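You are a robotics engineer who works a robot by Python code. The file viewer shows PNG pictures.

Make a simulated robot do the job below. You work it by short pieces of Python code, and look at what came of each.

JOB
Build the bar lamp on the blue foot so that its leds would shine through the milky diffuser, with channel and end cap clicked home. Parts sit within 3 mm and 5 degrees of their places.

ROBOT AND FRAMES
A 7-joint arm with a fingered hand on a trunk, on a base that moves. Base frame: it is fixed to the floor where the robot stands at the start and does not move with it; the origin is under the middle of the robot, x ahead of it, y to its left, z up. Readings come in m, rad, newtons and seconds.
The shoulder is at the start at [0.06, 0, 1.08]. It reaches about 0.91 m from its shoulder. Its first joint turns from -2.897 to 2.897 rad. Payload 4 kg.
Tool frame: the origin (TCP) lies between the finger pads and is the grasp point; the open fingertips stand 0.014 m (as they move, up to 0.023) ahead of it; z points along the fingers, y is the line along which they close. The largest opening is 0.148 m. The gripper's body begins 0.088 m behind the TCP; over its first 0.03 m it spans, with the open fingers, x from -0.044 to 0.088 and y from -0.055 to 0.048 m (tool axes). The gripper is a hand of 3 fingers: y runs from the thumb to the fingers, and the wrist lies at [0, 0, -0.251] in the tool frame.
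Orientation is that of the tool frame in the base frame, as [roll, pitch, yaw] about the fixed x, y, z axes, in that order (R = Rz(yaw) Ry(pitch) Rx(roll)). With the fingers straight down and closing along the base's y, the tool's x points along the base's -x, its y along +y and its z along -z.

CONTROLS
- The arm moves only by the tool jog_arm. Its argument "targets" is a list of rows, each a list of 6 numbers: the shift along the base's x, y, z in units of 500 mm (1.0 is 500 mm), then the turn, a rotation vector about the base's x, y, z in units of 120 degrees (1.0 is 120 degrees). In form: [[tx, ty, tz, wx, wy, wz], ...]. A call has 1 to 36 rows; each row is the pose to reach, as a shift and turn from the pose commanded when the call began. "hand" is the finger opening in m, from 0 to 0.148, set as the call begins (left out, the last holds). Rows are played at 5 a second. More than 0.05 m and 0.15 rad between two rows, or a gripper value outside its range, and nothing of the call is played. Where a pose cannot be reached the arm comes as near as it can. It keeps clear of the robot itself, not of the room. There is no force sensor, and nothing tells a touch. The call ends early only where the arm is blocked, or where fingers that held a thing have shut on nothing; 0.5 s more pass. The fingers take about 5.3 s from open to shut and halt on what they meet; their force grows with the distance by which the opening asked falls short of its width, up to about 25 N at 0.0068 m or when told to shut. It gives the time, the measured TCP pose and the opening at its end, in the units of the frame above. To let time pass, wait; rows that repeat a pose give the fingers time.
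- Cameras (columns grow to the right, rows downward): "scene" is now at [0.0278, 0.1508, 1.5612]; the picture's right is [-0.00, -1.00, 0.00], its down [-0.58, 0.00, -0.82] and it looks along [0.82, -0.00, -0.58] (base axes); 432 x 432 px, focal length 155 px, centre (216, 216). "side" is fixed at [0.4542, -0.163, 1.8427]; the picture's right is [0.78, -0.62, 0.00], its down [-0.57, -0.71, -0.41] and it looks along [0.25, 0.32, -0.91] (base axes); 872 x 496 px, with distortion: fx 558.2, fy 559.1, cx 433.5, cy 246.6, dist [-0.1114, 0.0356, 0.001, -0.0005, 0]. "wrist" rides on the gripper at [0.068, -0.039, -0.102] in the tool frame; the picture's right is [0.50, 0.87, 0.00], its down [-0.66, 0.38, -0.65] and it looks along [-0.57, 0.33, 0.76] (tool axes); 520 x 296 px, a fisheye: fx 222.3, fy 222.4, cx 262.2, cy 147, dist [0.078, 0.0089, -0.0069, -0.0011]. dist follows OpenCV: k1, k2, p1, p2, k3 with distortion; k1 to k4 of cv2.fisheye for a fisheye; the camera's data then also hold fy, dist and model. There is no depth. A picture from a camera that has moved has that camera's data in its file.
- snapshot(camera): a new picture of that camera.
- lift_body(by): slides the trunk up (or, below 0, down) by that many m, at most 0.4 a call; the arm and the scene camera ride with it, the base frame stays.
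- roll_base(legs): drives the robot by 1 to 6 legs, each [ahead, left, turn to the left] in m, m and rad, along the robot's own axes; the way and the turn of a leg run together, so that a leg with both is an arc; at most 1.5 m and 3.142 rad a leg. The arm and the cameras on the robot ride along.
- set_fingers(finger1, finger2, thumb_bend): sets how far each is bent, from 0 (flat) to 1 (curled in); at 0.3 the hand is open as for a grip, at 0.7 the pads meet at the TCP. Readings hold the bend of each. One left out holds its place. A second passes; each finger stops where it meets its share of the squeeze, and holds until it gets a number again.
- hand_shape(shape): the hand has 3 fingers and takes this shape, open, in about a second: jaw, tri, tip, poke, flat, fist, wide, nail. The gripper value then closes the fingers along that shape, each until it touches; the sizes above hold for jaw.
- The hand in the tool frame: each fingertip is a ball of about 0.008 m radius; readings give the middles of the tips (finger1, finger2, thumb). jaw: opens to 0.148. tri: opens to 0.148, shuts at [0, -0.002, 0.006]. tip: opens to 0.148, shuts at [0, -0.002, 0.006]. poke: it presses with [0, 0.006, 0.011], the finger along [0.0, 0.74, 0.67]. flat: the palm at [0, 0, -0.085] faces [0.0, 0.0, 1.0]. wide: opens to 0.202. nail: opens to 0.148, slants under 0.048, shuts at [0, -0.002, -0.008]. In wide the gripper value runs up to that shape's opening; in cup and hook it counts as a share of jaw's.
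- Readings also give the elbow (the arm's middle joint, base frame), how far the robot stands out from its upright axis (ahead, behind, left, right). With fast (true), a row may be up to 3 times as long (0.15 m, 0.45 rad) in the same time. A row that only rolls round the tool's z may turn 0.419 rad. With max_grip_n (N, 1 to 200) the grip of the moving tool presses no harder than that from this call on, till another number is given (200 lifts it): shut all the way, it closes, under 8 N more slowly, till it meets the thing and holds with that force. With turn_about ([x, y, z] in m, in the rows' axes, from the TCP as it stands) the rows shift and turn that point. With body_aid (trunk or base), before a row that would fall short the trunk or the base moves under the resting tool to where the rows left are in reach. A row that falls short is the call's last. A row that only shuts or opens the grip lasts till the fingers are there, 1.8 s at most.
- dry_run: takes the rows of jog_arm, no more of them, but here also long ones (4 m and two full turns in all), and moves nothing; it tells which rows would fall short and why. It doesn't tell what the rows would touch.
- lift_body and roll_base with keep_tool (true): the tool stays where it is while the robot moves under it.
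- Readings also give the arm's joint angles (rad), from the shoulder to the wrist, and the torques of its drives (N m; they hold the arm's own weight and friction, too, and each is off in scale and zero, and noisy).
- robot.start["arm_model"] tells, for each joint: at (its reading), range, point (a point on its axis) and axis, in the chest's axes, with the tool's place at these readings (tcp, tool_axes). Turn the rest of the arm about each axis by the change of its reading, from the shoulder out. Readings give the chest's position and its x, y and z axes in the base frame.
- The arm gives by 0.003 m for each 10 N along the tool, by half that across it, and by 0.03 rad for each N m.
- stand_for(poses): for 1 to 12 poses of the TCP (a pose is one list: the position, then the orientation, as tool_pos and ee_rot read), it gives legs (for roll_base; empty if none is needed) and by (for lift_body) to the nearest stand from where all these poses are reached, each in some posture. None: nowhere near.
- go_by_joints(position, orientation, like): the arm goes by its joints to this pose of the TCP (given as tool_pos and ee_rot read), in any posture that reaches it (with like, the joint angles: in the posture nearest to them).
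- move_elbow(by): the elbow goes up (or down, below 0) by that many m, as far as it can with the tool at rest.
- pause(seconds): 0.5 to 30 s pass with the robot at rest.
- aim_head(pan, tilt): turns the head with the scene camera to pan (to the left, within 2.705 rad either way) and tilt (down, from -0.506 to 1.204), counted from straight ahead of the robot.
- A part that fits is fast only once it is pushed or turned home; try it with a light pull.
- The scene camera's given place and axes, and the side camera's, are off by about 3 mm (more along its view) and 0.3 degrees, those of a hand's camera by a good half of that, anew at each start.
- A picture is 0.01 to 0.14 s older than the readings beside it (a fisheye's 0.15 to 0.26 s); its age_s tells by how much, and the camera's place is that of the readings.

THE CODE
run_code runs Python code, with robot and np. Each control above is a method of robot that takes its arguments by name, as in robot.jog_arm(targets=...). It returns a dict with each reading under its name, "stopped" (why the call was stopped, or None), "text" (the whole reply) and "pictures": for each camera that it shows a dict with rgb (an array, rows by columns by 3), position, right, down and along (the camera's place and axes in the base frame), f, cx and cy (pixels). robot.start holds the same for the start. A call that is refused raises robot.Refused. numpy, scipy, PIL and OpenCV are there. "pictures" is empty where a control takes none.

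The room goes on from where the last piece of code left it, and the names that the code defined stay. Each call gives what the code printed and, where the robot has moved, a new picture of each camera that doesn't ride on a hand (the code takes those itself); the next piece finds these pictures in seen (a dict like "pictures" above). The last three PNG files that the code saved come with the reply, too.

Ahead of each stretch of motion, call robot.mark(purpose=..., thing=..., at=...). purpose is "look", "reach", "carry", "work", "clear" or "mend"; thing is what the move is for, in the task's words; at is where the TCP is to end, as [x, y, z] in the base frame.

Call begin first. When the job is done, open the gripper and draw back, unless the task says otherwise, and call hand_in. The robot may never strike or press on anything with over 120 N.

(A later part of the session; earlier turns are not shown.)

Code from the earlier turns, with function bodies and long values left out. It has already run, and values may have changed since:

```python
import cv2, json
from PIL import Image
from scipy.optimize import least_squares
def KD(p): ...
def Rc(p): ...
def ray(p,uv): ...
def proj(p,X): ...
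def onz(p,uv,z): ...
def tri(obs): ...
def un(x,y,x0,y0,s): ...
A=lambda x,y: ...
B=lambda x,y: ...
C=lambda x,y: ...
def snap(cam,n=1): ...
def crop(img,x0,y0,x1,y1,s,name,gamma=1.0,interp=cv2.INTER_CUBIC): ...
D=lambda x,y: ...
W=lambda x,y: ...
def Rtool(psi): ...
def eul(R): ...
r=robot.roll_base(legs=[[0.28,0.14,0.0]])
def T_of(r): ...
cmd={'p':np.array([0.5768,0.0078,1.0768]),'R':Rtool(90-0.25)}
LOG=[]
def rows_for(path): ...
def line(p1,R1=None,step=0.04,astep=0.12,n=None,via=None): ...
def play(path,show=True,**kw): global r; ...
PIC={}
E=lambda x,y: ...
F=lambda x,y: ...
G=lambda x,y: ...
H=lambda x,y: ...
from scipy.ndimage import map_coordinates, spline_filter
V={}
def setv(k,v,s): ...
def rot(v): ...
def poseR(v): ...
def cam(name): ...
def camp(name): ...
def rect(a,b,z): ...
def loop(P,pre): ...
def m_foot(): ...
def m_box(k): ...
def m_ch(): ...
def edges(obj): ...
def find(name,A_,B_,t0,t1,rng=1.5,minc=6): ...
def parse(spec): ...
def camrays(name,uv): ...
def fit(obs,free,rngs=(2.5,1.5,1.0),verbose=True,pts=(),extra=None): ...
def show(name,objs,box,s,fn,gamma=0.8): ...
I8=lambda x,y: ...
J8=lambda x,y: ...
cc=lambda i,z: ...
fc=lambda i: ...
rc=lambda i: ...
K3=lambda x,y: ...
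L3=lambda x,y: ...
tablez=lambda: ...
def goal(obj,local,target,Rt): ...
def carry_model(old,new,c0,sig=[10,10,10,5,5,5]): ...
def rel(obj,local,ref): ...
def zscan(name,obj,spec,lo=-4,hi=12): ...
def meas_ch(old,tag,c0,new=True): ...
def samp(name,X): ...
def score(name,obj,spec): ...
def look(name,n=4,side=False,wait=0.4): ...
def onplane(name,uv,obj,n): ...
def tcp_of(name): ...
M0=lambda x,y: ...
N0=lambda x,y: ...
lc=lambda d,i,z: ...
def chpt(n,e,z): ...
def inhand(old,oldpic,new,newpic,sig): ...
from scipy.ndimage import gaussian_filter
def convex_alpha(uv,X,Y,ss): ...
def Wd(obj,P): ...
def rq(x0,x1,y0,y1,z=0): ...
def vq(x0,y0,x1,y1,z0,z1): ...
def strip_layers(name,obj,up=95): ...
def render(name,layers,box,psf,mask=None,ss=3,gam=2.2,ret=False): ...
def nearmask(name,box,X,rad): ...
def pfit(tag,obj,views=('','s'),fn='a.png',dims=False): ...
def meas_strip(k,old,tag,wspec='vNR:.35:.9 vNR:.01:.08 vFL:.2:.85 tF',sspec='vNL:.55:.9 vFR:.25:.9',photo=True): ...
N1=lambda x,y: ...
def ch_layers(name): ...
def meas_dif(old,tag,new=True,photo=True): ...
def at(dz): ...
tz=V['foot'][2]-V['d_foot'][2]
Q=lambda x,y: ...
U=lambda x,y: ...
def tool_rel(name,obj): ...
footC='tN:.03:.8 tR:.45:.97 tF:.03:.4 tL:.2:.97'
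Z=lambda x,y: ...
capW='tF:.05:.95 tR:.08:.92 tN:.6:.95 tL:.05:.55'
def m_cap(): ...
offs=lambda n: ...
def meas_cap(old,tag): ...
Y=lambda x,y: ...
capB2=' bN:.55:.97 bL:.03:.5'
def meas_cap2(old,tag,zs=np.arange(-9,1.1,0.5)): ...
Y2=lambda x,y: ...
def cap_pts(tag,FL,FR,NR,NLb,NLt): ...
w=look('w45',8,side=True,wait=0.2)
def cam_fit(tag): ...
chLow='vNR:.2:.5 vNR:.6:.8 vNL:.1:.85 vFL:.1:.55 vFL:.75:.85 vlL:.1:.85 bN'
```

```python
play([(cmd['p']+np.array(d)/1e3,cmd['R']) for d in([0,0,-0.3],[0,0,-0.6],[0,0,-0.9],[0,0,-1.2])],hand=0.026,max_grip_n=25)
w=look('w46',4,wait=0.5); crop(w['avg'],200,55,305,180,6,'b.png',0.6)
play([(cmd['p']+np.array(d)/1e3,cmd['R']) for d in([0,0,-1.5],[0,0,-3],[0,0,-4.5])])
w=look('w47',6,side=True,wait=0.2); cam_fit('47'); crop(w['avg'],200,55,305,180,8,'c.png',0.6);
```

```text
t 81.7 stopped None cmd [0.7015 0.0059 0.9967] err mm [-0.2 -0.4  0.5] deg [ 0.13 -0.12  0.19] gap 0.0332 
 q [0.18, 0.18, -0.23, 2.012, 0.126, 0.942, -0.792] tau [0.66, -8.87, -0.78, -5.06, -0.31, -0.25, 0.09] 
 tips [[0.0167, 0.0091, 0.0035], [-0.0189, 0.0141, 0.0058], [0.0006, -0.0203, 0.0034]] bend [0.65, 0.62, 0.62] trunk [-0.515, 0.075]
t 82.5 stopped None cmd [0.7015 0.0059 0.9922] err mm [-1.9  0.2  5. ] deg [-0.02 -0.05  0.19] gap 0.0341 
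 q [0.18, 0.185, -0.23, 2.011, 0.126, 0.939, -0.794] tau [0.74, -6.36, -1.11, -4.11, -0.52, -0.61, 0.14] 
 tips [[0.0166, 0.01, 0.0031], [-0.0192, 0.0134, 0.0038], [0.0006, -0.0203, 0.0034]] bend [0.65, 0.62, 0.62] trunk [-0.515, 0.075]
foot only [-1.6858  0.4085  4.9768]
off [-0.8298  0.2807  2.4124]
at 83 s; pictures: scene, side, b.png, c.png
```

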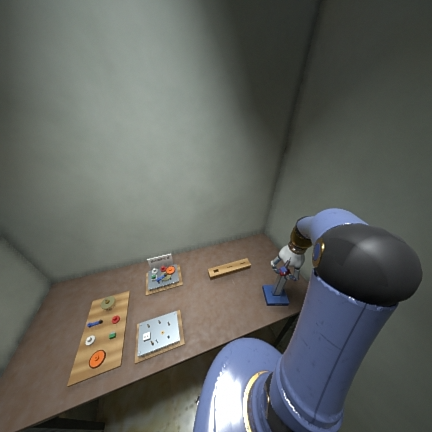

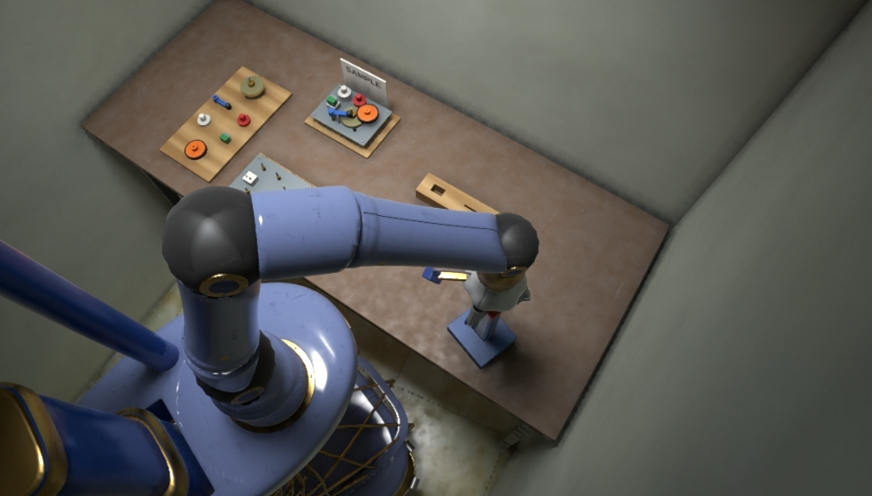

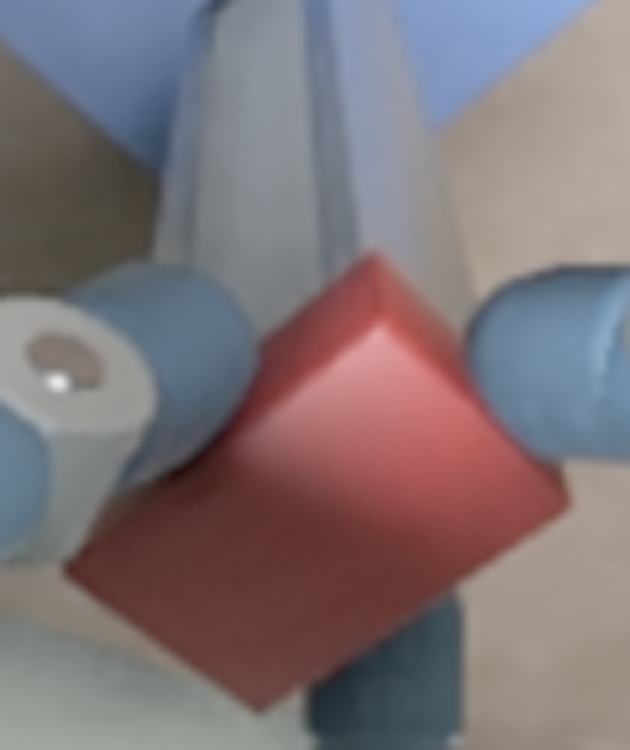

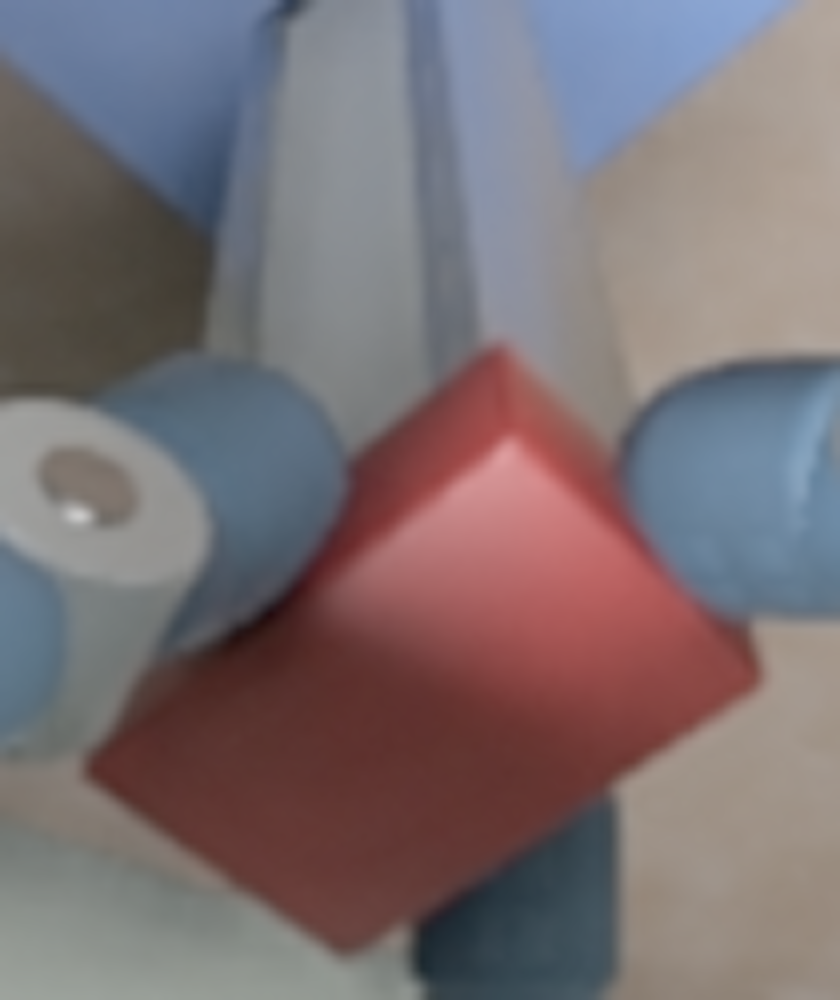

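```python
def footchk(n):
    setv('foot_x',V['foot'],[5,5,.001,.001,.001,3]); fit([(n,'foot_x','tN:.05:.7 tR tF:.6:.95')],['foot_x'],rngs=(1.5,1))
footchk('w45s'); footchk('w47s')
play([(cmd['p']+np.array(d)/1e3,cmd['R']) for d in([-0.2,0.2,-1.2],[-0.4,0.3,-2.4])])
w=look('w48',4,wait=0.1)
play([(cmd['p']+np.array(d)/1e3,cmd['R']) for d in([0,0,3.5],[0,0,7],[0,0,9],[0,0,10.5])])
w=look('w49',6,side=True,wait=0.2); footchk('w49s')
for t in('48','49'): fit([('w'+t,'foot',footC)],['c_w'+t],rngs=(2,1),verbose=0); print(t,offs('w'+t),cam('w'+t)[0])
Image.fromarray(np.hstack([crop(PIC['w'+t]['avg'],200,55,305,180,5,None,0.6) for t in('46','48','49')])).save('a.png'); crop(w['avg'],200,55,305,180,8,'c.png',0.6);
```

```text
foot_x [700.38  -0.04 822.29  -0.    -0.     0.09] +- [0.18 0.2  0.   0.   0.   0.34]
foot_x [700.39  -0.07 822.29  -0.    -0.     0.12] +- [0.18 0.2  0.   0.   0.   0.34]
t 83.1 stopped None cmd [0.7011 0.0062 0.9898] err mm [-0.3  0.1  4.6] deg [-0.   -0.1   0.42] gap 0.0339 
 q [0.178, 0.183, -0.23, 2.016, 0.126, 0.932, -0.794] tau [1.54, -4.18, -1.3, -2.26, -0.51, -0.4, 0.13] 
 tips [[0.0166, 0.01, 0.0031], [-0.0192, 0.0134, 0.0038], [0.0001, -0.02, 0.0036]] bend [0.65, 0.62, 0.61] trunk [-0.515, 0.075]
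t 84.3 stopped None cmd [0.7011 0.0062 1.0003] err mm [-0.9  1.  -0.1] deg [0.2  0.02 0.42] gap 0.0339 
 q [0.178, 0.178, -0.229, 2.007, 0.124, 0.949, -0.792] tau [1.43, -10.32, -1.13, -6.99, -0.25, -0.03, 0.17] 
 tips [[0.0172, 0.0084, 0.0025], [-0.0186, 0.0138, 0.0048], [0.0, -0.0208, 0.0042]] bend [0.65, 0.62, 0.61] trunk [-0.515, 0.075]
foot_x [700.36  -0.06 822.29  -0.    -0.     0.19] +- [0.18 0.2  0.   0.   0.   0.34]
48 [-1.3036  0.4279  5.7796] [ 636.9988   56.3604 1097.4701]
49 [-0.4882  0.0756 -2.0906] [ 637.8098   56.0052 1100.1087]
at 84 s; pictures: scene, side, a.png, c.png
```

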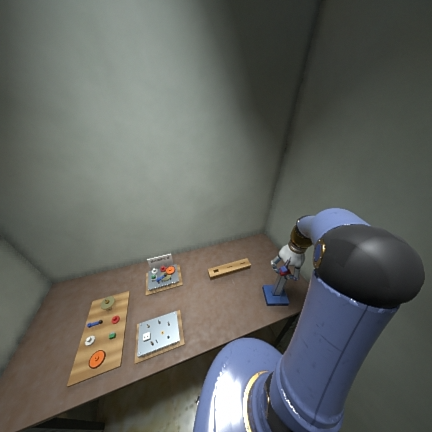

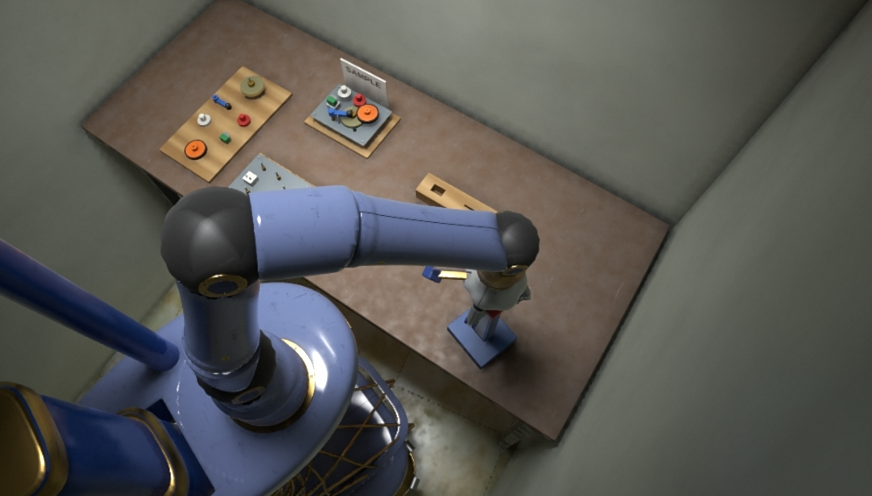

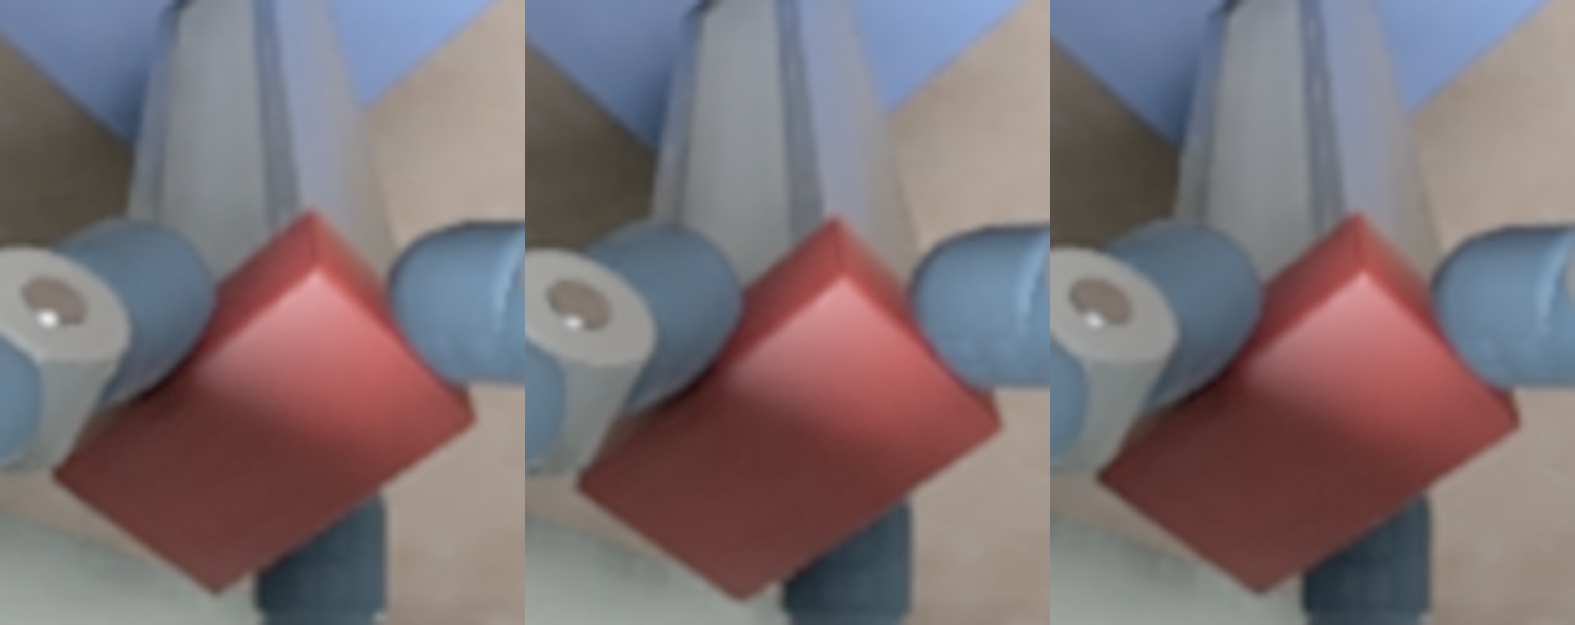

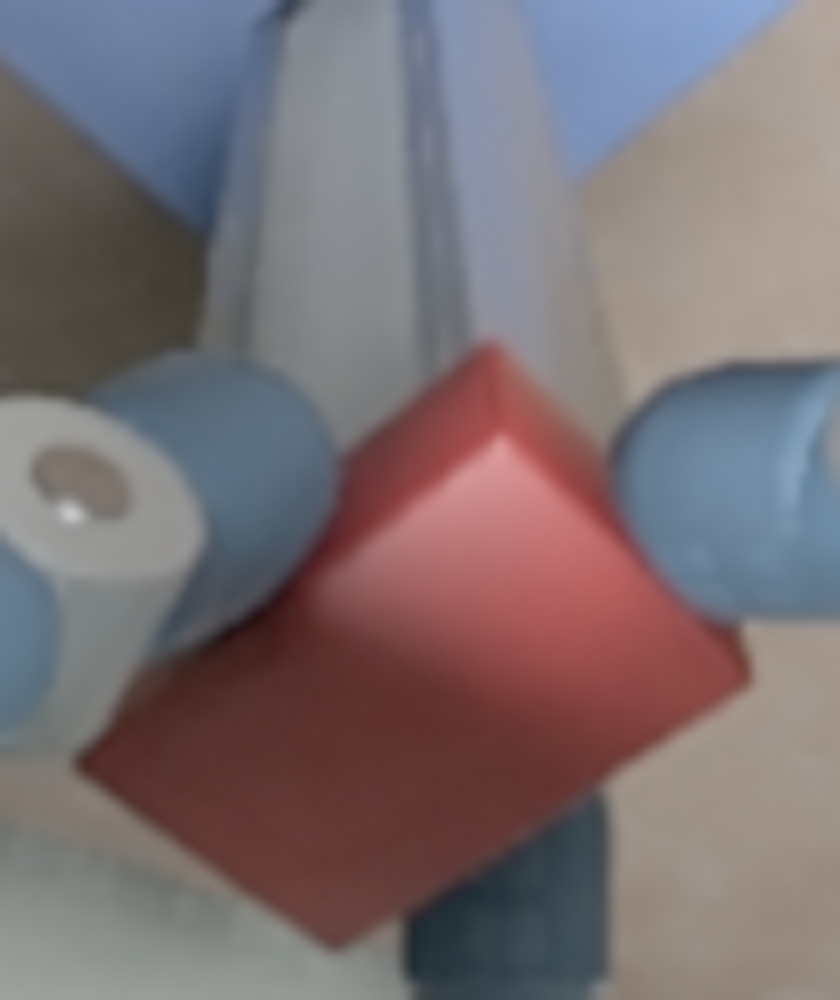

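```python
def align(a,b):
    pa=camp(a); Ia=PIC[a]['avg']; Ib=PIC[b]['avg']
    f=lambda I:(lambda g:gaussian_filter(g,0.9)-gaussian_filter(g,4))(np.log(I.mean(-1)+5)); Fa,Fb=f(Ia),spline_filter(f(Ib),3)
    yy,xx=np.mgrid[3:200,30:490]; uv=np.c_[xx.ravel(),yy.ravel()].astype(float)
    brown=((Ia[...,0]>Ia[...,2]*1.12)&(Ia[...,0]<Ia[...,1]*1.3)&(Ia[...,0]>Ia[...,1]*1.05)).astype(np.uint8); brown=cv2.erode(brown,np.ones((17,17),np.uint8))
    uv=uv[brown[yy,xx].ravel()>0]; X=onz(pa,uv,tz); v=Fa[uv[:,1].astype(int),uv[:,0].astype(int)]; o,R=cam(a)
    def res(x):
        p=dict(pa); Rn=rot(x[3:])@R; p.update(position=o+x[:3],right=Rn[:,0],down=Rn[:,1],along=Rn[:,2]); q=proj(p,X)
        return map_coordinates(Fb,[q[:,1],q[:,0]],order=3,prefilter=False,mode='nearest')-v
    s=least_squares(lambda y:res(y-1),np.ones(6),diff_step=1e-2,loss='soft_l1',f_scale=.006); return s.x-1,len(v),s.fun.std(),v.std()
for a,b in(('w44','w45'),('w45','w46'),('w45','w47'),('w45','w48'),('w45','w49'),('w48','w49')): print(a,b,align(a,b))
Image.fromarray(np.hstack([crop(PIC['w'+t+'s']['avg'],480,298,505,325,20,None,0.5) for t in('45','47','49')])).save('a.png')
```

```text
w44 w45 (array([ 0.6214,  0.0395, -4.0729, -0.037 ,  0.0824, -0.007 ]), 16564, np.float64(0.003398152472201168), np.float32(0.024303794))
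w45 w46 (array([-0.0032,  0.396 , -2.7426, -0.0236, -0.038 ,  0.0923]), 16659, np.float64(0.008373559018613887), np.float32(0.023963897))
w45 w47 (array([ 0.0179,  0.5387, -3.682 , -0.0626, -0.0318,  0.1336]), 16659, np.float64(0.009211546818066428), np.float32(0.023963897))
w45 w48 (array([-0.2707,  1.1928, -5.4258, -0.1686, -0.1239,  0.1743]), 16659, np.float64(0.009014465198156225), np.float32(0.023963897))
w45 w49 (array([ 0.4058,  0.8868, -3.1989, -0.0252,  0.0793,  0.263 ]), 16659, np.float64(0.008886849689053069), np.float32(0.023963897))
w48 w49 (array([ 0.6526, -0.4238,  2.1738,  0.1521,  0.1926,  0.1059]), 17129, np.float64(0.002821832937747009), np.float32(0.023379974))
at 84 s; pictures: a.png
```

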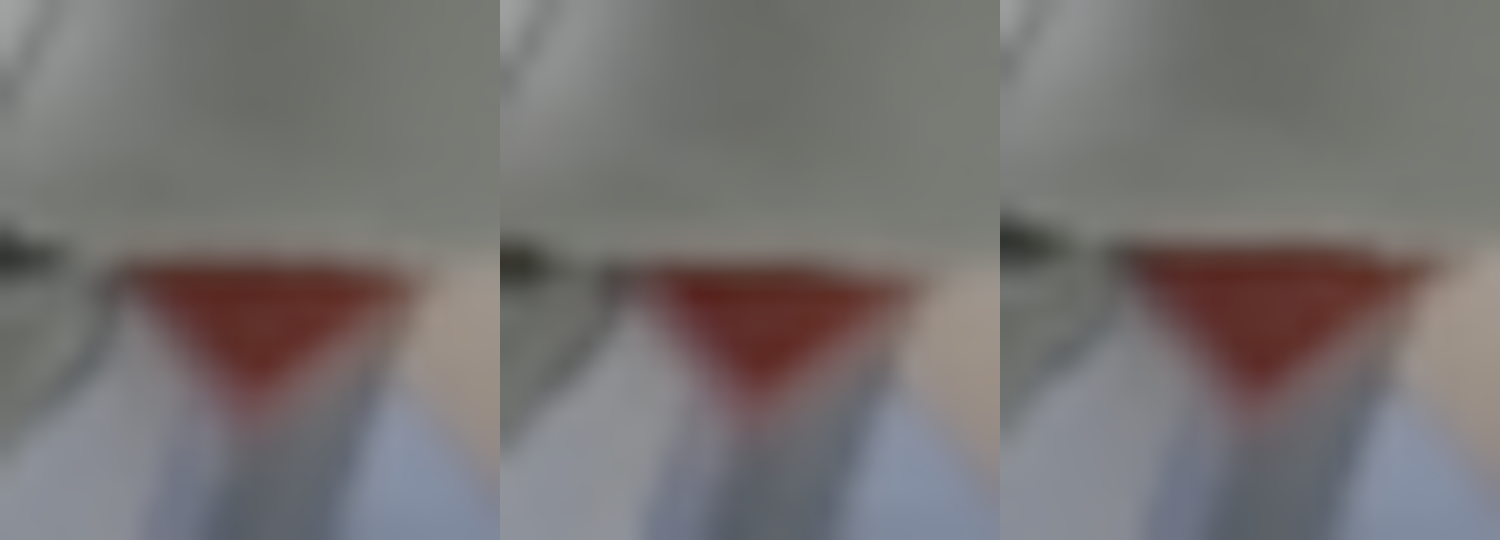

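```python
look('w50', 4, side=True, wait=0.4)
print(cmd)
print({k:v for k,v in r.items() if k not in ('text','pictures')})
```

```text
{'p': array([0.7011, 0.0062, 1.0003]), 'R': array([[-0.3019,  0.9526,  0.0387],
       [ 0.9528,  0.3   ,  0.0464],
       [ 0.0326,  0.0509, -0.9982]])}
{'stopped': None, 'time': 84.3, 'tool_pos': [0.7002, 0.0072, 1.0002], 'ee_rot': [3.09, -0.036, 1.885], 'finger_gap': 0.0339, 'shape': 'jaw', 'bend': [0.65, 0.62, 0.61], 'fingertips': [[0.0172, 0.0084, 0.0025], [-0.0186, 0.0138, 0.0048], [0.0, -0.0208, 0.0042]], 'joint angles': [0.178, 0.178, -0.229, 2.007, 0.124, 0.949, -0.792], 'joint torques': [1.43, -10.32, -1.13, -6.99, -0.25, -0.03, 0.17], 'elbow': [0.4327, 0.1148, 1.4061], "joints allow a turn about the tool's z of": [4.712, -2.269], 'trunk travel left (down, up)': [-0.515, 0.075], 'robot x, y, heading': [0.2819, 0.138, -0.003], 'stands out': [0.476, 0.334, 0.329, 0.303], 'chest position': [0.2795, 0.1389, 1.0794], 'chest axes': [[1.0, -0.0043, -0.0002], [0.0043, 1.0, -0.0002], [0.0002, 0.0002, 1.0]], 'head pan, tilt': [-0.003, 0.616]}
at 84 s; pictures: none, as the robot has not moved
```

```python
print(PIC['w50'].keys())
tiles=[crop(PIC[t]['rgb'],170,30,340,210,4,None,0.8) for t in ('w45','w48','w50')]
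Image.fromarray(np.hstack(tiles)).save('a.png')
for t in ('w46','w47','w48','w49','w50'):
    print(t, align('w45',t))
Image.fromarray(np.clip(PIC['w50']['rgb'],0,255).astype(np.uint8)).resize((1560,888),Image.BICUBIC).save('b.png')
```

```text
dict_keys(['position', 'right', 'down', 'along', 'f', 'cx', 'cy', 'fy', 'dist', 'model', 'age_s', 'rgb', 'avg', 'rd', 'cmd', 'r'])
w46 (array([-0.0032,  0.396 , -2.7426, -0.0236, -0.038 ,  0.0923]), 16659, np.float64(0.008373559018613887), np.float32(0.023963897))
w47 (array([ 0.0179,  0.5387, -3.682 , -0.0626, -0.0318,  0.1336]), 16659, np.float64(0.009211546818066428), np.float32(0.023963897))
w48 (array([-0.2707,  1.1928, -5.4258, -0.1686, -0.1239,  0.1743]), 16659, np.float64(0.009014465198156225), np.float32(0.023963897))
w49 (array([ 0.4058,  0.8868, -3.1989, -0.0252,  0.0793,  0.263 ]), 16659, np.float64(0.008886849689053069), np.float32(0.023963897))
w50 (array([ 0.4867,  0.8666, -3.1258, -0.0243,  0.0943,  0.2662]), 16659, np.float64(0.00883079626137531), np.float32(0.023963897))
at 84 s; pictures: b.png
```

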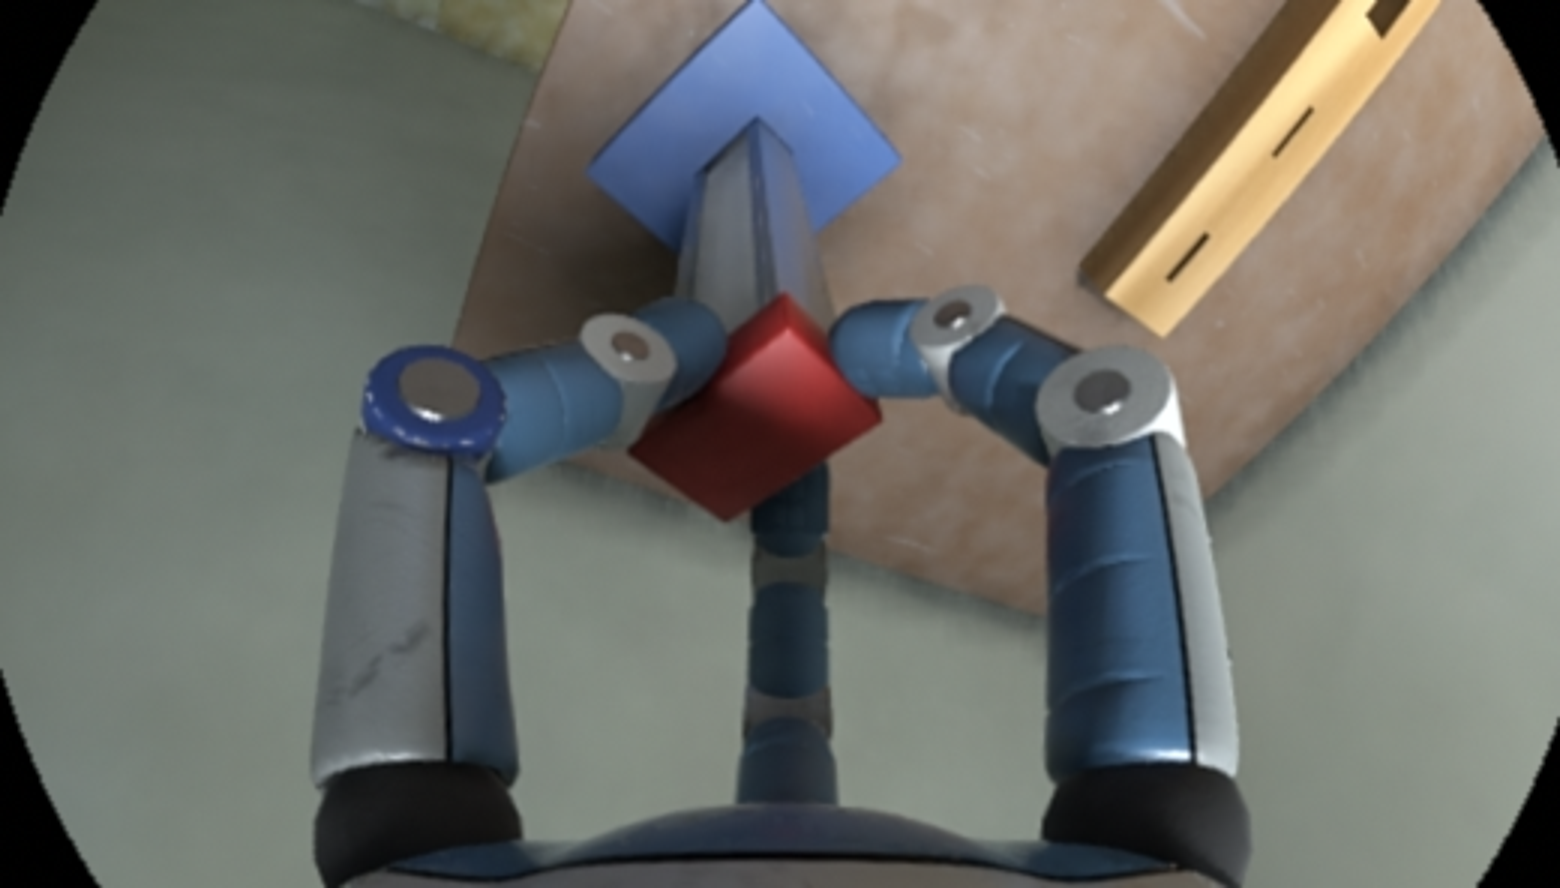

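```python
for c,x in LOG[-12:]:
    print(x['time'],np.round(c['p'],4),x['tool_pos'],x['finger_gap'],x['joint torques'],x['joint angles'],x['chest position'])
for t in ('w44','w45','w46','w47','w48','w49','w50'):
    print(t,PIC[t]['cmd']['p'],PIC[t]['position'], PIC[t]['rd'] if t=='w50' else '')
tiles=[crop(PIC[t]['avg'],190,0,320,190,4,None,0.8) for t in ('w45','w48','w50')]
Image.fromarray(np.hstack(tiles)).save('a.png')
```

```text
68.9 [0.8611 0.3901 0.8136] [0.8612, 0.391, 0.8142] 0.0394 [-0.25, -18.36, 1.36, -4.94, 0.05, 0.04, 0.08] [-0.344, 0.993, 0.192, 1.251, -0.204, 0.916, -1.382] [0.2804, 0.138, 1.0809]
70.5 [0.8611 0.3901 0.8536] [0.8605, 0.3895, 0.8542] 0.0374 [-0.08, -18.21, 1.22, -5.83, -0.04, 0.2, 0.08] [-0.335, 0.927, 0.206, 1.251, -0.197, 0.983, -1.389] [0.2806, 0.1381, 1.0809]
74.2 [0.7018 0.0059 1.0288] [0.7004, 0.0048, 1.03] 0.0344 [-0.48, -9.67, 0.1, -5.74, -0.1, 0.09, 0.1] [0.143, 0.14, -0.227, 1.951, 0.038, 1.038, -0.733] [0.2803, 0.1381, 1.0809]
75.5 [0.7007 0.005  1.0145] [0.7002, 0.0051, 1.0153] 0.0366 [0.18, -9.75, 0.03, -5.7, 0.02, 0.18, 0.08] [0.176, 0.152, -0.236, 1.983, 0.115, 0.997, -0.775] [0.2804, 0.138, 1.0809]
76.6 [0.7037 0.0068 1.0115] [0.703, 0.0064, 1.0113] 0.0341 [-0.16, -9.46, -0.12, -5.42, 0.02, 0.02, 0.09] [0.175, 0.164, -0.232, 1.979, 0.119, 0.99, -0.773] [0.2804, 0.138, 1.0809]
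77.9 [0.7028 0.0066 1.0063] [0.7025, 0.0065, 1.0072] 0.0333 [-0.35, -9.49, 0.03, -5.65, 0.12, 0.11, 0.12] [0.175, 0.171, -0.23, 1.99, 0.12, 0.972, -0.784] [0.2803, 0.1379, 1.0809]
79.1 [0.7012 0.0057 1.0039] [0.7004, 0.0053, 1.0041] 0.0344 [0.09, -9.6, -0.32, -5.04, -0.13, 0.36, 0.14] [0.178, 0.169, -0.232, 2.002, 0.122, 0.962, -0.791] [0.2805, 0.138, 1.0809]
80.2 [0.7015 0.0059 0.9979] [0.7003, 0.0058, 0.9999] 0.0344 [-0.11, -8.75, -0.08, -4.91, 0.01, 0.12, 0.09] [0.18, 0.178, -0.232, 2.009, 0.124, 0.948, -0.792] [0.2804, 0.138, 1.0809]
81.7 [0.7015 0.0059 0.9967] [0.7013, 0.0055, 0.9972] 0.0332 [0.66, -8.87, -0.78, -5.06, -0.31, -0.25, 0.09] [0.18, 0.18, -0.23, 2.012, 0.126, 0.942, -0.792] [0.2803, 0.1382, 1.0809]
82.5 [0.7015 0.0059 0.9922] [0.6996, 0.0061, 0.9972] 0.0341 [0.74, -6.36, -1.11, -4.11, -0.52, -0.61, 0.14] [0.18, 0.185, -0.23, 2.011, 0.126, 0.939, -0.794] [0.2793, 0.1393, 1.0799]
83.1 [0.7011 0.0062 0.9898] [0.7008, 0.0063, 0.9944] 0.0339 [1.54, -4.18, -1.3, -2.26, -0.51, -0.4, 0.13] [0.178, 0.183, -0.23, 2.016, 0.126, 0.932, -0.794] [0.2794, 0.1392, 1.0798]
84.3 [0.7011 0.0062 1.0003] [0.7002, 0.0072, 1.0002] 0.0339 [1.43, -10.32, -1.13, -6.99, -0.25, -0.03, 0.17] [0.178, 0.178, -0.229, 2.007, 0.124, 0.949, -0.792] [0.2795, 0.1389, 1.0794]
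w44 [0.7012 0.0057 1.0039] [0.6378 0.0535 1.1054] 
w45 [0.7015 0.0059 0.9979] [0.6395 0.0535 1.1027] 
w46 [0.7015 0.0059 0.9967] [0.6383 0.0539 1.1   ] 
w47 [0.7015 0.0059 0.9922] [0.6374 0.0548 1.0983] 
w48 [0.7011 0.0062 0.9898] [0.638  0.0548 1.0971] 
w49 [0.7011 0.0062 1.0003] [0.6396 0.0545 1.1017] 
w50 [0.7011 0.0062 1.0003] [0.6396 0.0545 1.1017] {'stopped': None, 'taken': ''}
at 84 s; pictures: a.png
```

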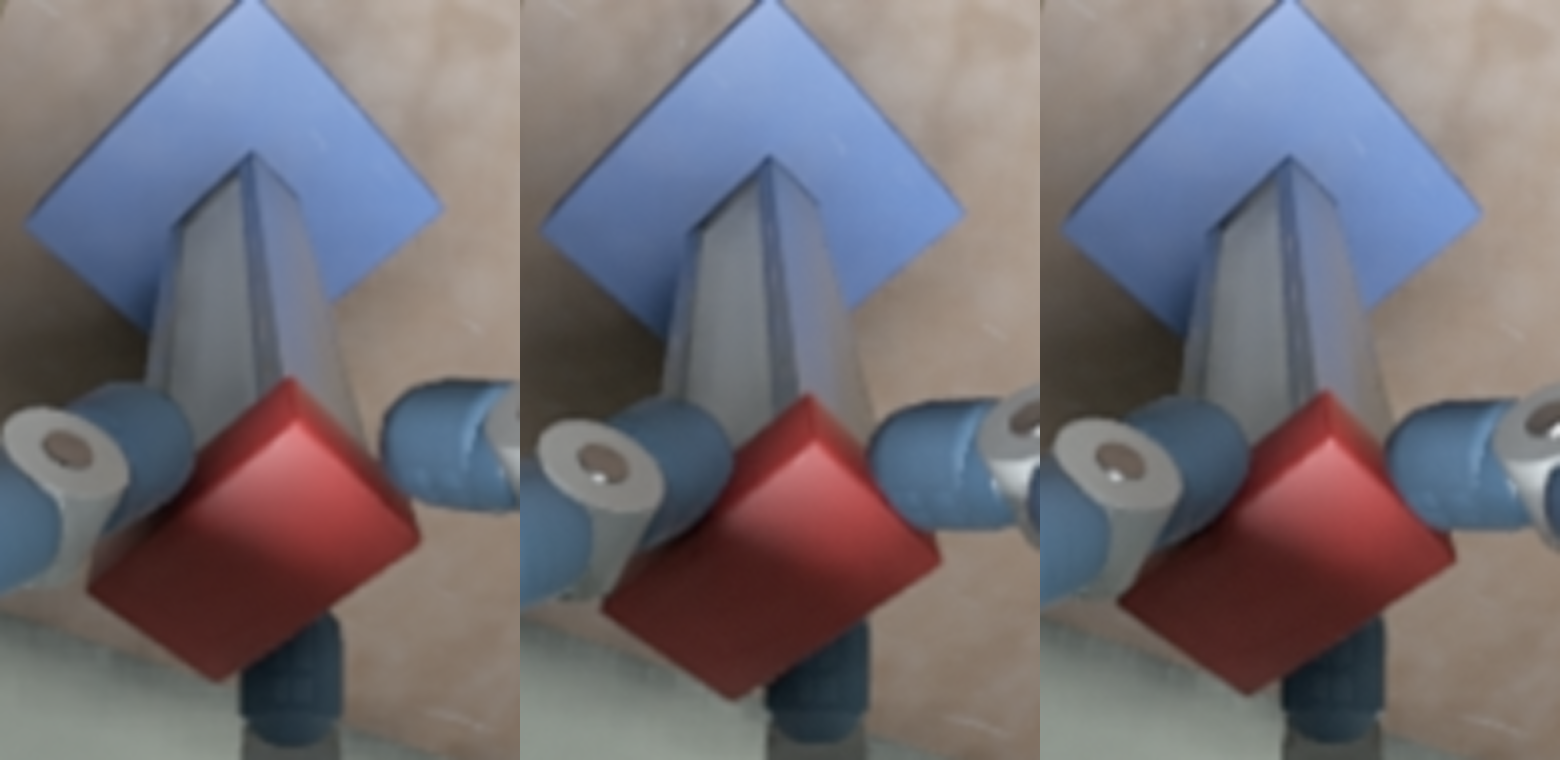

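```python
p1=cmd['p']+np.array([0,0,0.004])
robot.mark(purpose='work',thing='end cap',at=p1.tolist())
play(line(p1,n=2))
look('w51',4,side=True,wait=0.4)
print(align('w45','w51'), align('w50','w51'))
tiles=[crop(PIC[t]['avg'],190,0,320,190,4,None,0.8) for t in ('w48','w50','w51')]
Image.fromarray(np.hstack(tiles)).save('a.png')
```

```text
t 84.9 stopped None cmd [0.7011 0.0062 1.0043] err mm [-0.8  1.  -2.2] deg [ 0.27 -0.01  0.53] gap 0.0326 
 q [0.178, 0.171, -0.229, 2.004, 0.124, 0.958, -0.794] tau [1.39, -11.09, -1.41, -6.96, -0.39, 0.27, 0.24] 
 tips [[0.0157, 0.009, 0.0027], [-0.0192, 0.0134, 0.0048], [-0.0002, -0.0213, 0.0046]] bend [0.65, 0.62, 0.62] trunk [-0.515, 0.075]
(array([ 0.3573,  0.6857,  0.9288,  0.1258, -0.0079,  0.322 ]), 16659, np.float64(0.007586630130128702), np.float32(0.023963897)) (array([-0.0818, -0.1753,  4.3328,  0.1471, -0.077 ,  0.0648]), 17206, np.float64(0.003707451786387479), np.float32(0.023648728))
at 85 s; pictures: scene, side, a.png
```

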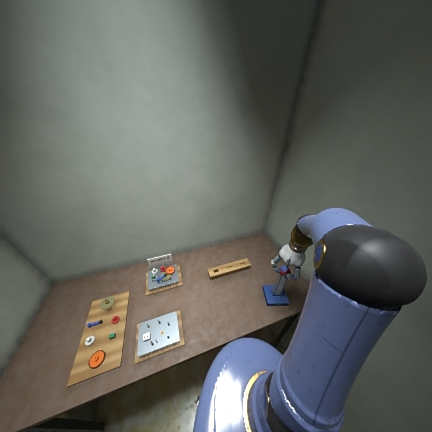

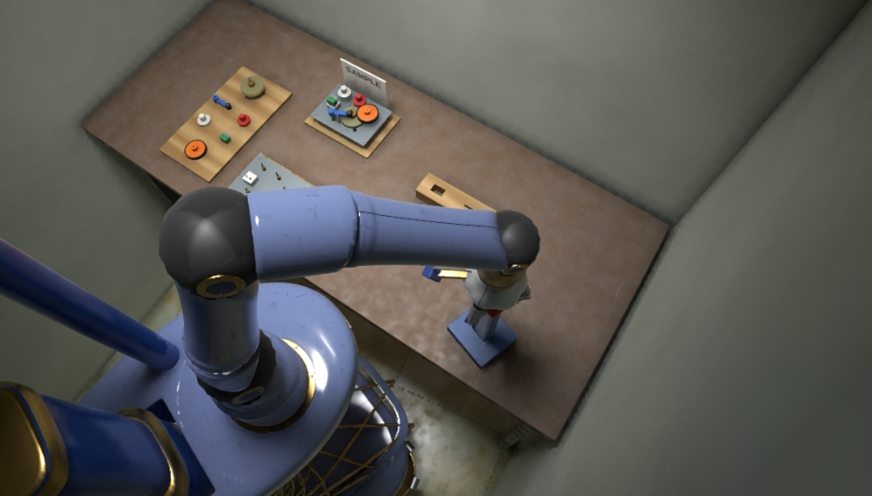

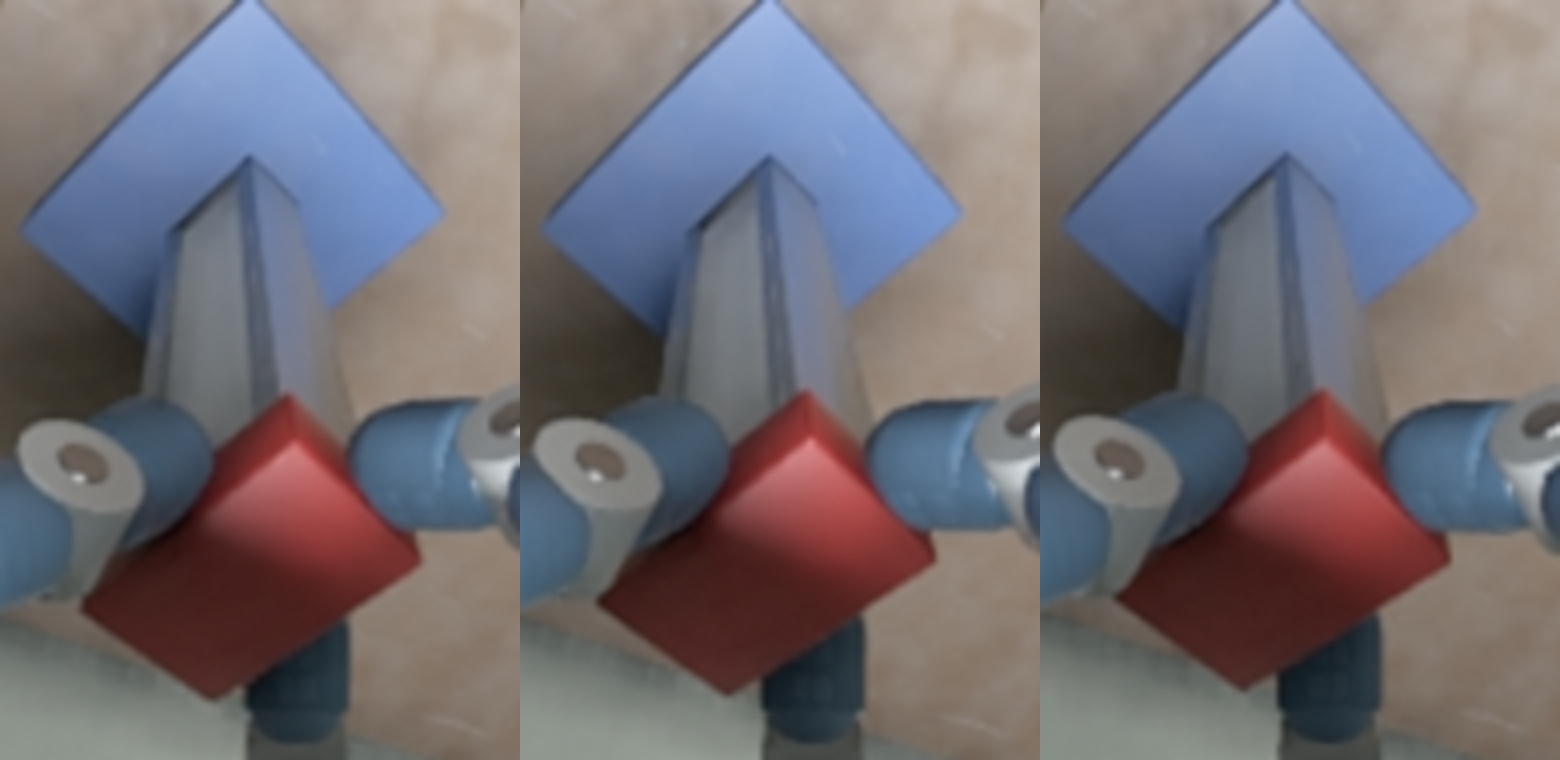

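```python
look('w51b',24,side=True,wait=0.1)
def hp(t,x0=222,y0=30,x1=285,y1=115,s=9,g=14):
    I=np.log(PIC[t]['avg'].mean(-1)+5); F=gaussian_filter(I,0.6)-gaussian_filter(I,(5,0.6))
    c=cv2.resize(F[y0:y1,x0:x1].astype(np.float32),None,fx=s,fy=s,interpolation=cv2.INTER_CUBIC)
    return np.clip(128+c*128*g,0,255).astype(np.uint8)
Image.fromarray(np.hstack([hp(t) for t in ('w48','w50','w51b')])).save('a.png')
Image.fromarray(np.hstack([crop(PIC[t]['avg'],222,30,285,115,9,None,0.8) for t in ('w48','w50','w51b')])).save('b.png')
for i,(c,x) in enumerate(LOG[:22]):
    print(i,x['time'],np.round(c['p'],4),x['tool_pos'],x['finger_gap'],x['joint torques'],x['chest position'])
print([ (k,np.round(v['cmd']['p'],4).tolist()) for k,v in PIC.items() if 'cmd' in v][:22])
```

```text
0 4.9 [0.775 0.245 1.07 ] [0.7735, 0.2468, 1.071] 0.0801 [0.02, -12.11, 0.52, -5.97, -0.01, 0.11, 0.03] [0.2799, 0.1396, 1.0807]
1 6.4 [0.8165 0.2837 1.008 ] [0.8147, 0.2839, 1.0069] 0.0598 [0.13, -14.66, 0.34, -5.67, -0.01, 0.07, 0.06] [0.2799, 0.1391, 1.0798]
2 7.6 [0.818  0.2832 0.972 ] [0.8173, 0.2832, 0.9722] 0.0421 [-0.15, -15.05, 0.37, -5.53, -0.04, 0.08, 0.12] [0.2799, 0.1391, 1.0798]
3 9.3 [0.818  0.2832 0.972 ] [0.8161, 0.2831, 0.9708] 0.0257 [0.4, -15.29, 0.54, -5.85, -0.05, 0.36, 0.07] [0.28, 0.1392, 1.0798]
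4 10.5 [0.818  0.2832 0.98  ] [0.8179, 0.2831, 0.9809] 0.028 [-0.12, -15.29, 0.64, -6.29, -0.07, 0.24, 0.09] [0.2801, 0.1391, 1.0798]
5 12.6 [0.765 0.235 1.015] [0.7646, 0.2348, 1.0147] 0.0284 [-0.14, -12.4, -0.04, -5.89, -0.08, 0.22, 0.06] [0.2801, 0.1392, 1.0798]
6 14.9 [0.693 0.036 0.996] [0.6917, 0.0345, 0.9955] 0.0284 [-0.46, -9.97, 0.04, -6.05, -0.12, 0.21, 0.09] [0.28, 0.1391, 1.0798]
7 16.4 [ 0.6927 -0.0022  0.9779] [0.6916, -0.0032, 0.9785] 0.0273 [-0.49, -10.69, 0.11, -5.42, -0.07, 0.01, 0.13] [0.28, 0.1391, 1.0798]
8 17.8 [ 0.693  -0.0024  0.9699] [0.6923, -0.0029, 0.9693] 0.0277 [-0.6, -9.74, 0.09, -5.65, -0.03, 0.07, 0.12] [0.28, 0.139, 1.0798]
9 19.3 [ 0.6933 -0.0022  0.9579] [0.6924, -0.0019, 0.9604] 0.0277 [0.02, -6.82, -0.11, -2.89, -0.17, 0.12, 0.11] [0.2796, 0.1392, 1.0798]
10 20.4 [ 0.6933 -0.0022  0.9519] [0.6932, -0.0014, 0.957] 0.0288 [-0.49, -5.19, 0.22, -2.62, 0.02, -0.25, 0.04] [0.2795, 0.1407, 1.0801]
11 21.7 [ 0.6933 -0.0022  0.9614] [0.6915, -0.0015, 0.9603] 0.028 [-0.24, -10.83, -0.05, -6.43, 0.08, 0.25, 0.09] [0.2806, 0.1378, 1.0807]
12 22.6 [ 0.6933 -0.0022  0.9654] [0.6928, -0.0017, 0.9633] 0.0263 [-0.72, -12.53, 0.29, -7.09, 0.26, 0.12, 0.09] [0.2807, 0.1377, 1.0808]
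13 23.7 [ 0.6938 -0.0017  0.9614] [0.6936, -0.0003, 0.9608] 0.0583 [-0.05, -9.63, -0.09, -5.37, -0.02, 0.17, 0.08] [0.2805, 0.138, 1.0808]
14 24.9 [ 0.695 -0.001  1.02 ] [0.6944, -0.0009, 1.0203] 0.061 [-0.04, -8.57, 0.19, -6.0, 0.03, 0.16, 0.06] [0.2804, 0.138, 1.0808]
15 27.2 [0.8725 0.134  0.992 ] [0.8737, 0.133, 0.9912] 0.0389 [0.33, -16.19, -0.26, -5.84, 0.03, 0.11, 0.06] [0.2806, 0.138, 1.0811]
16 28.4 [0.872  0.1342 0.9648] [0.8717, 0.1347, 0.9656] 0.0179 [-0.02, -16.35, -0.61, -5.68, -0.05, 0.19, 0.09] [0.2805, 0.138, 1.0811]
17 30.1 [0.872  0.1342 0.9648] [0.8715, 0.1346, 0.9656] 0.0003 [-0.07, -16.12, -0.5, -5.98, -0.01, 0.13, 0.07] [0.2805, 0.138, 1.0811]
18 31.2 [0.872  0.1342 0.9788] [0.8708, 0.1338, 0.9773] 0.0003 [-0.08, -16.08, -0.53, -5.83, -0.03, 0.21, 0.05] [0.2805, 0.138, 1.0811]
19 32.9 [0.862 0.128 1.04 ] [0.86, 0.1278, 1.0408] 0.0 [-0.09, -14.65, -0.53, -6.31, -0.02, 0.2, 0.09] [0.2805, 0.138, 1.0811]
20 35.9 [ 0.7109 -0.0005  1.1586] [0.7113, -0.0014, 1.1579] 0.0 [-0.31, -9.11, -0.12, -6.44, -0.17, 0.24, 0.11] [0.2804, 0.138, 1.0811]
21 36.8 [ 0.7097 -0.0006  1.153 ] [0.7099, 0.0008, 1.1522] 0.0001 [-0.06, -9.85, -0.06, -6.5, -0.14, 0.19, 0.1] [0.2804, 0.138, 1.0811]
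[('w2', [0.775, 0.245, 1.07]), ('w3', [0.8165, 0.2837, 1.008]), ('w4', [0.818, 0.2832, 0.972]), ('w5', [0.818, 0.2832, 0.972]), ('w6', [0.818, 0.2832, 0.98]), ('w7', [0.765, 0.235, 1.015]), ('w8', [0.693, 0.036, 0.996]), ('w9', [0.6927, -0.0022, 0.9779]), ('w10', [0.693, -0.0024, 0.9699]), ('w11', [0.6933, -0.0022, 0.9579]), ('w12', [0.6933, -0.0022, 0.9519]), ('w13', [0.6933, -0.0022, 0.9614]), ('w14', [0.6933, -0.0022, 0.9654]), ('w15', [0.6938, -0.0017, 0.9614]), ('w16', [0.695, -0.001, 1.02]), ('w17', [0.8725, 0.134, 0.992]), ('w18', [0.872, 0.1342, 0.9648]), ('w19', [0.872, 0.1342, 0.9788]), ('w20', [0.862, 0.128, 1.04]), ('w21', [0.7109, -0.0005, 1.1586]), ('w22', [0.7097, -0.0006, 1.153]), ('w23', [0.7094, -0.0014, 1.15])]
at 85 s; pictures: a.png, b.png
```

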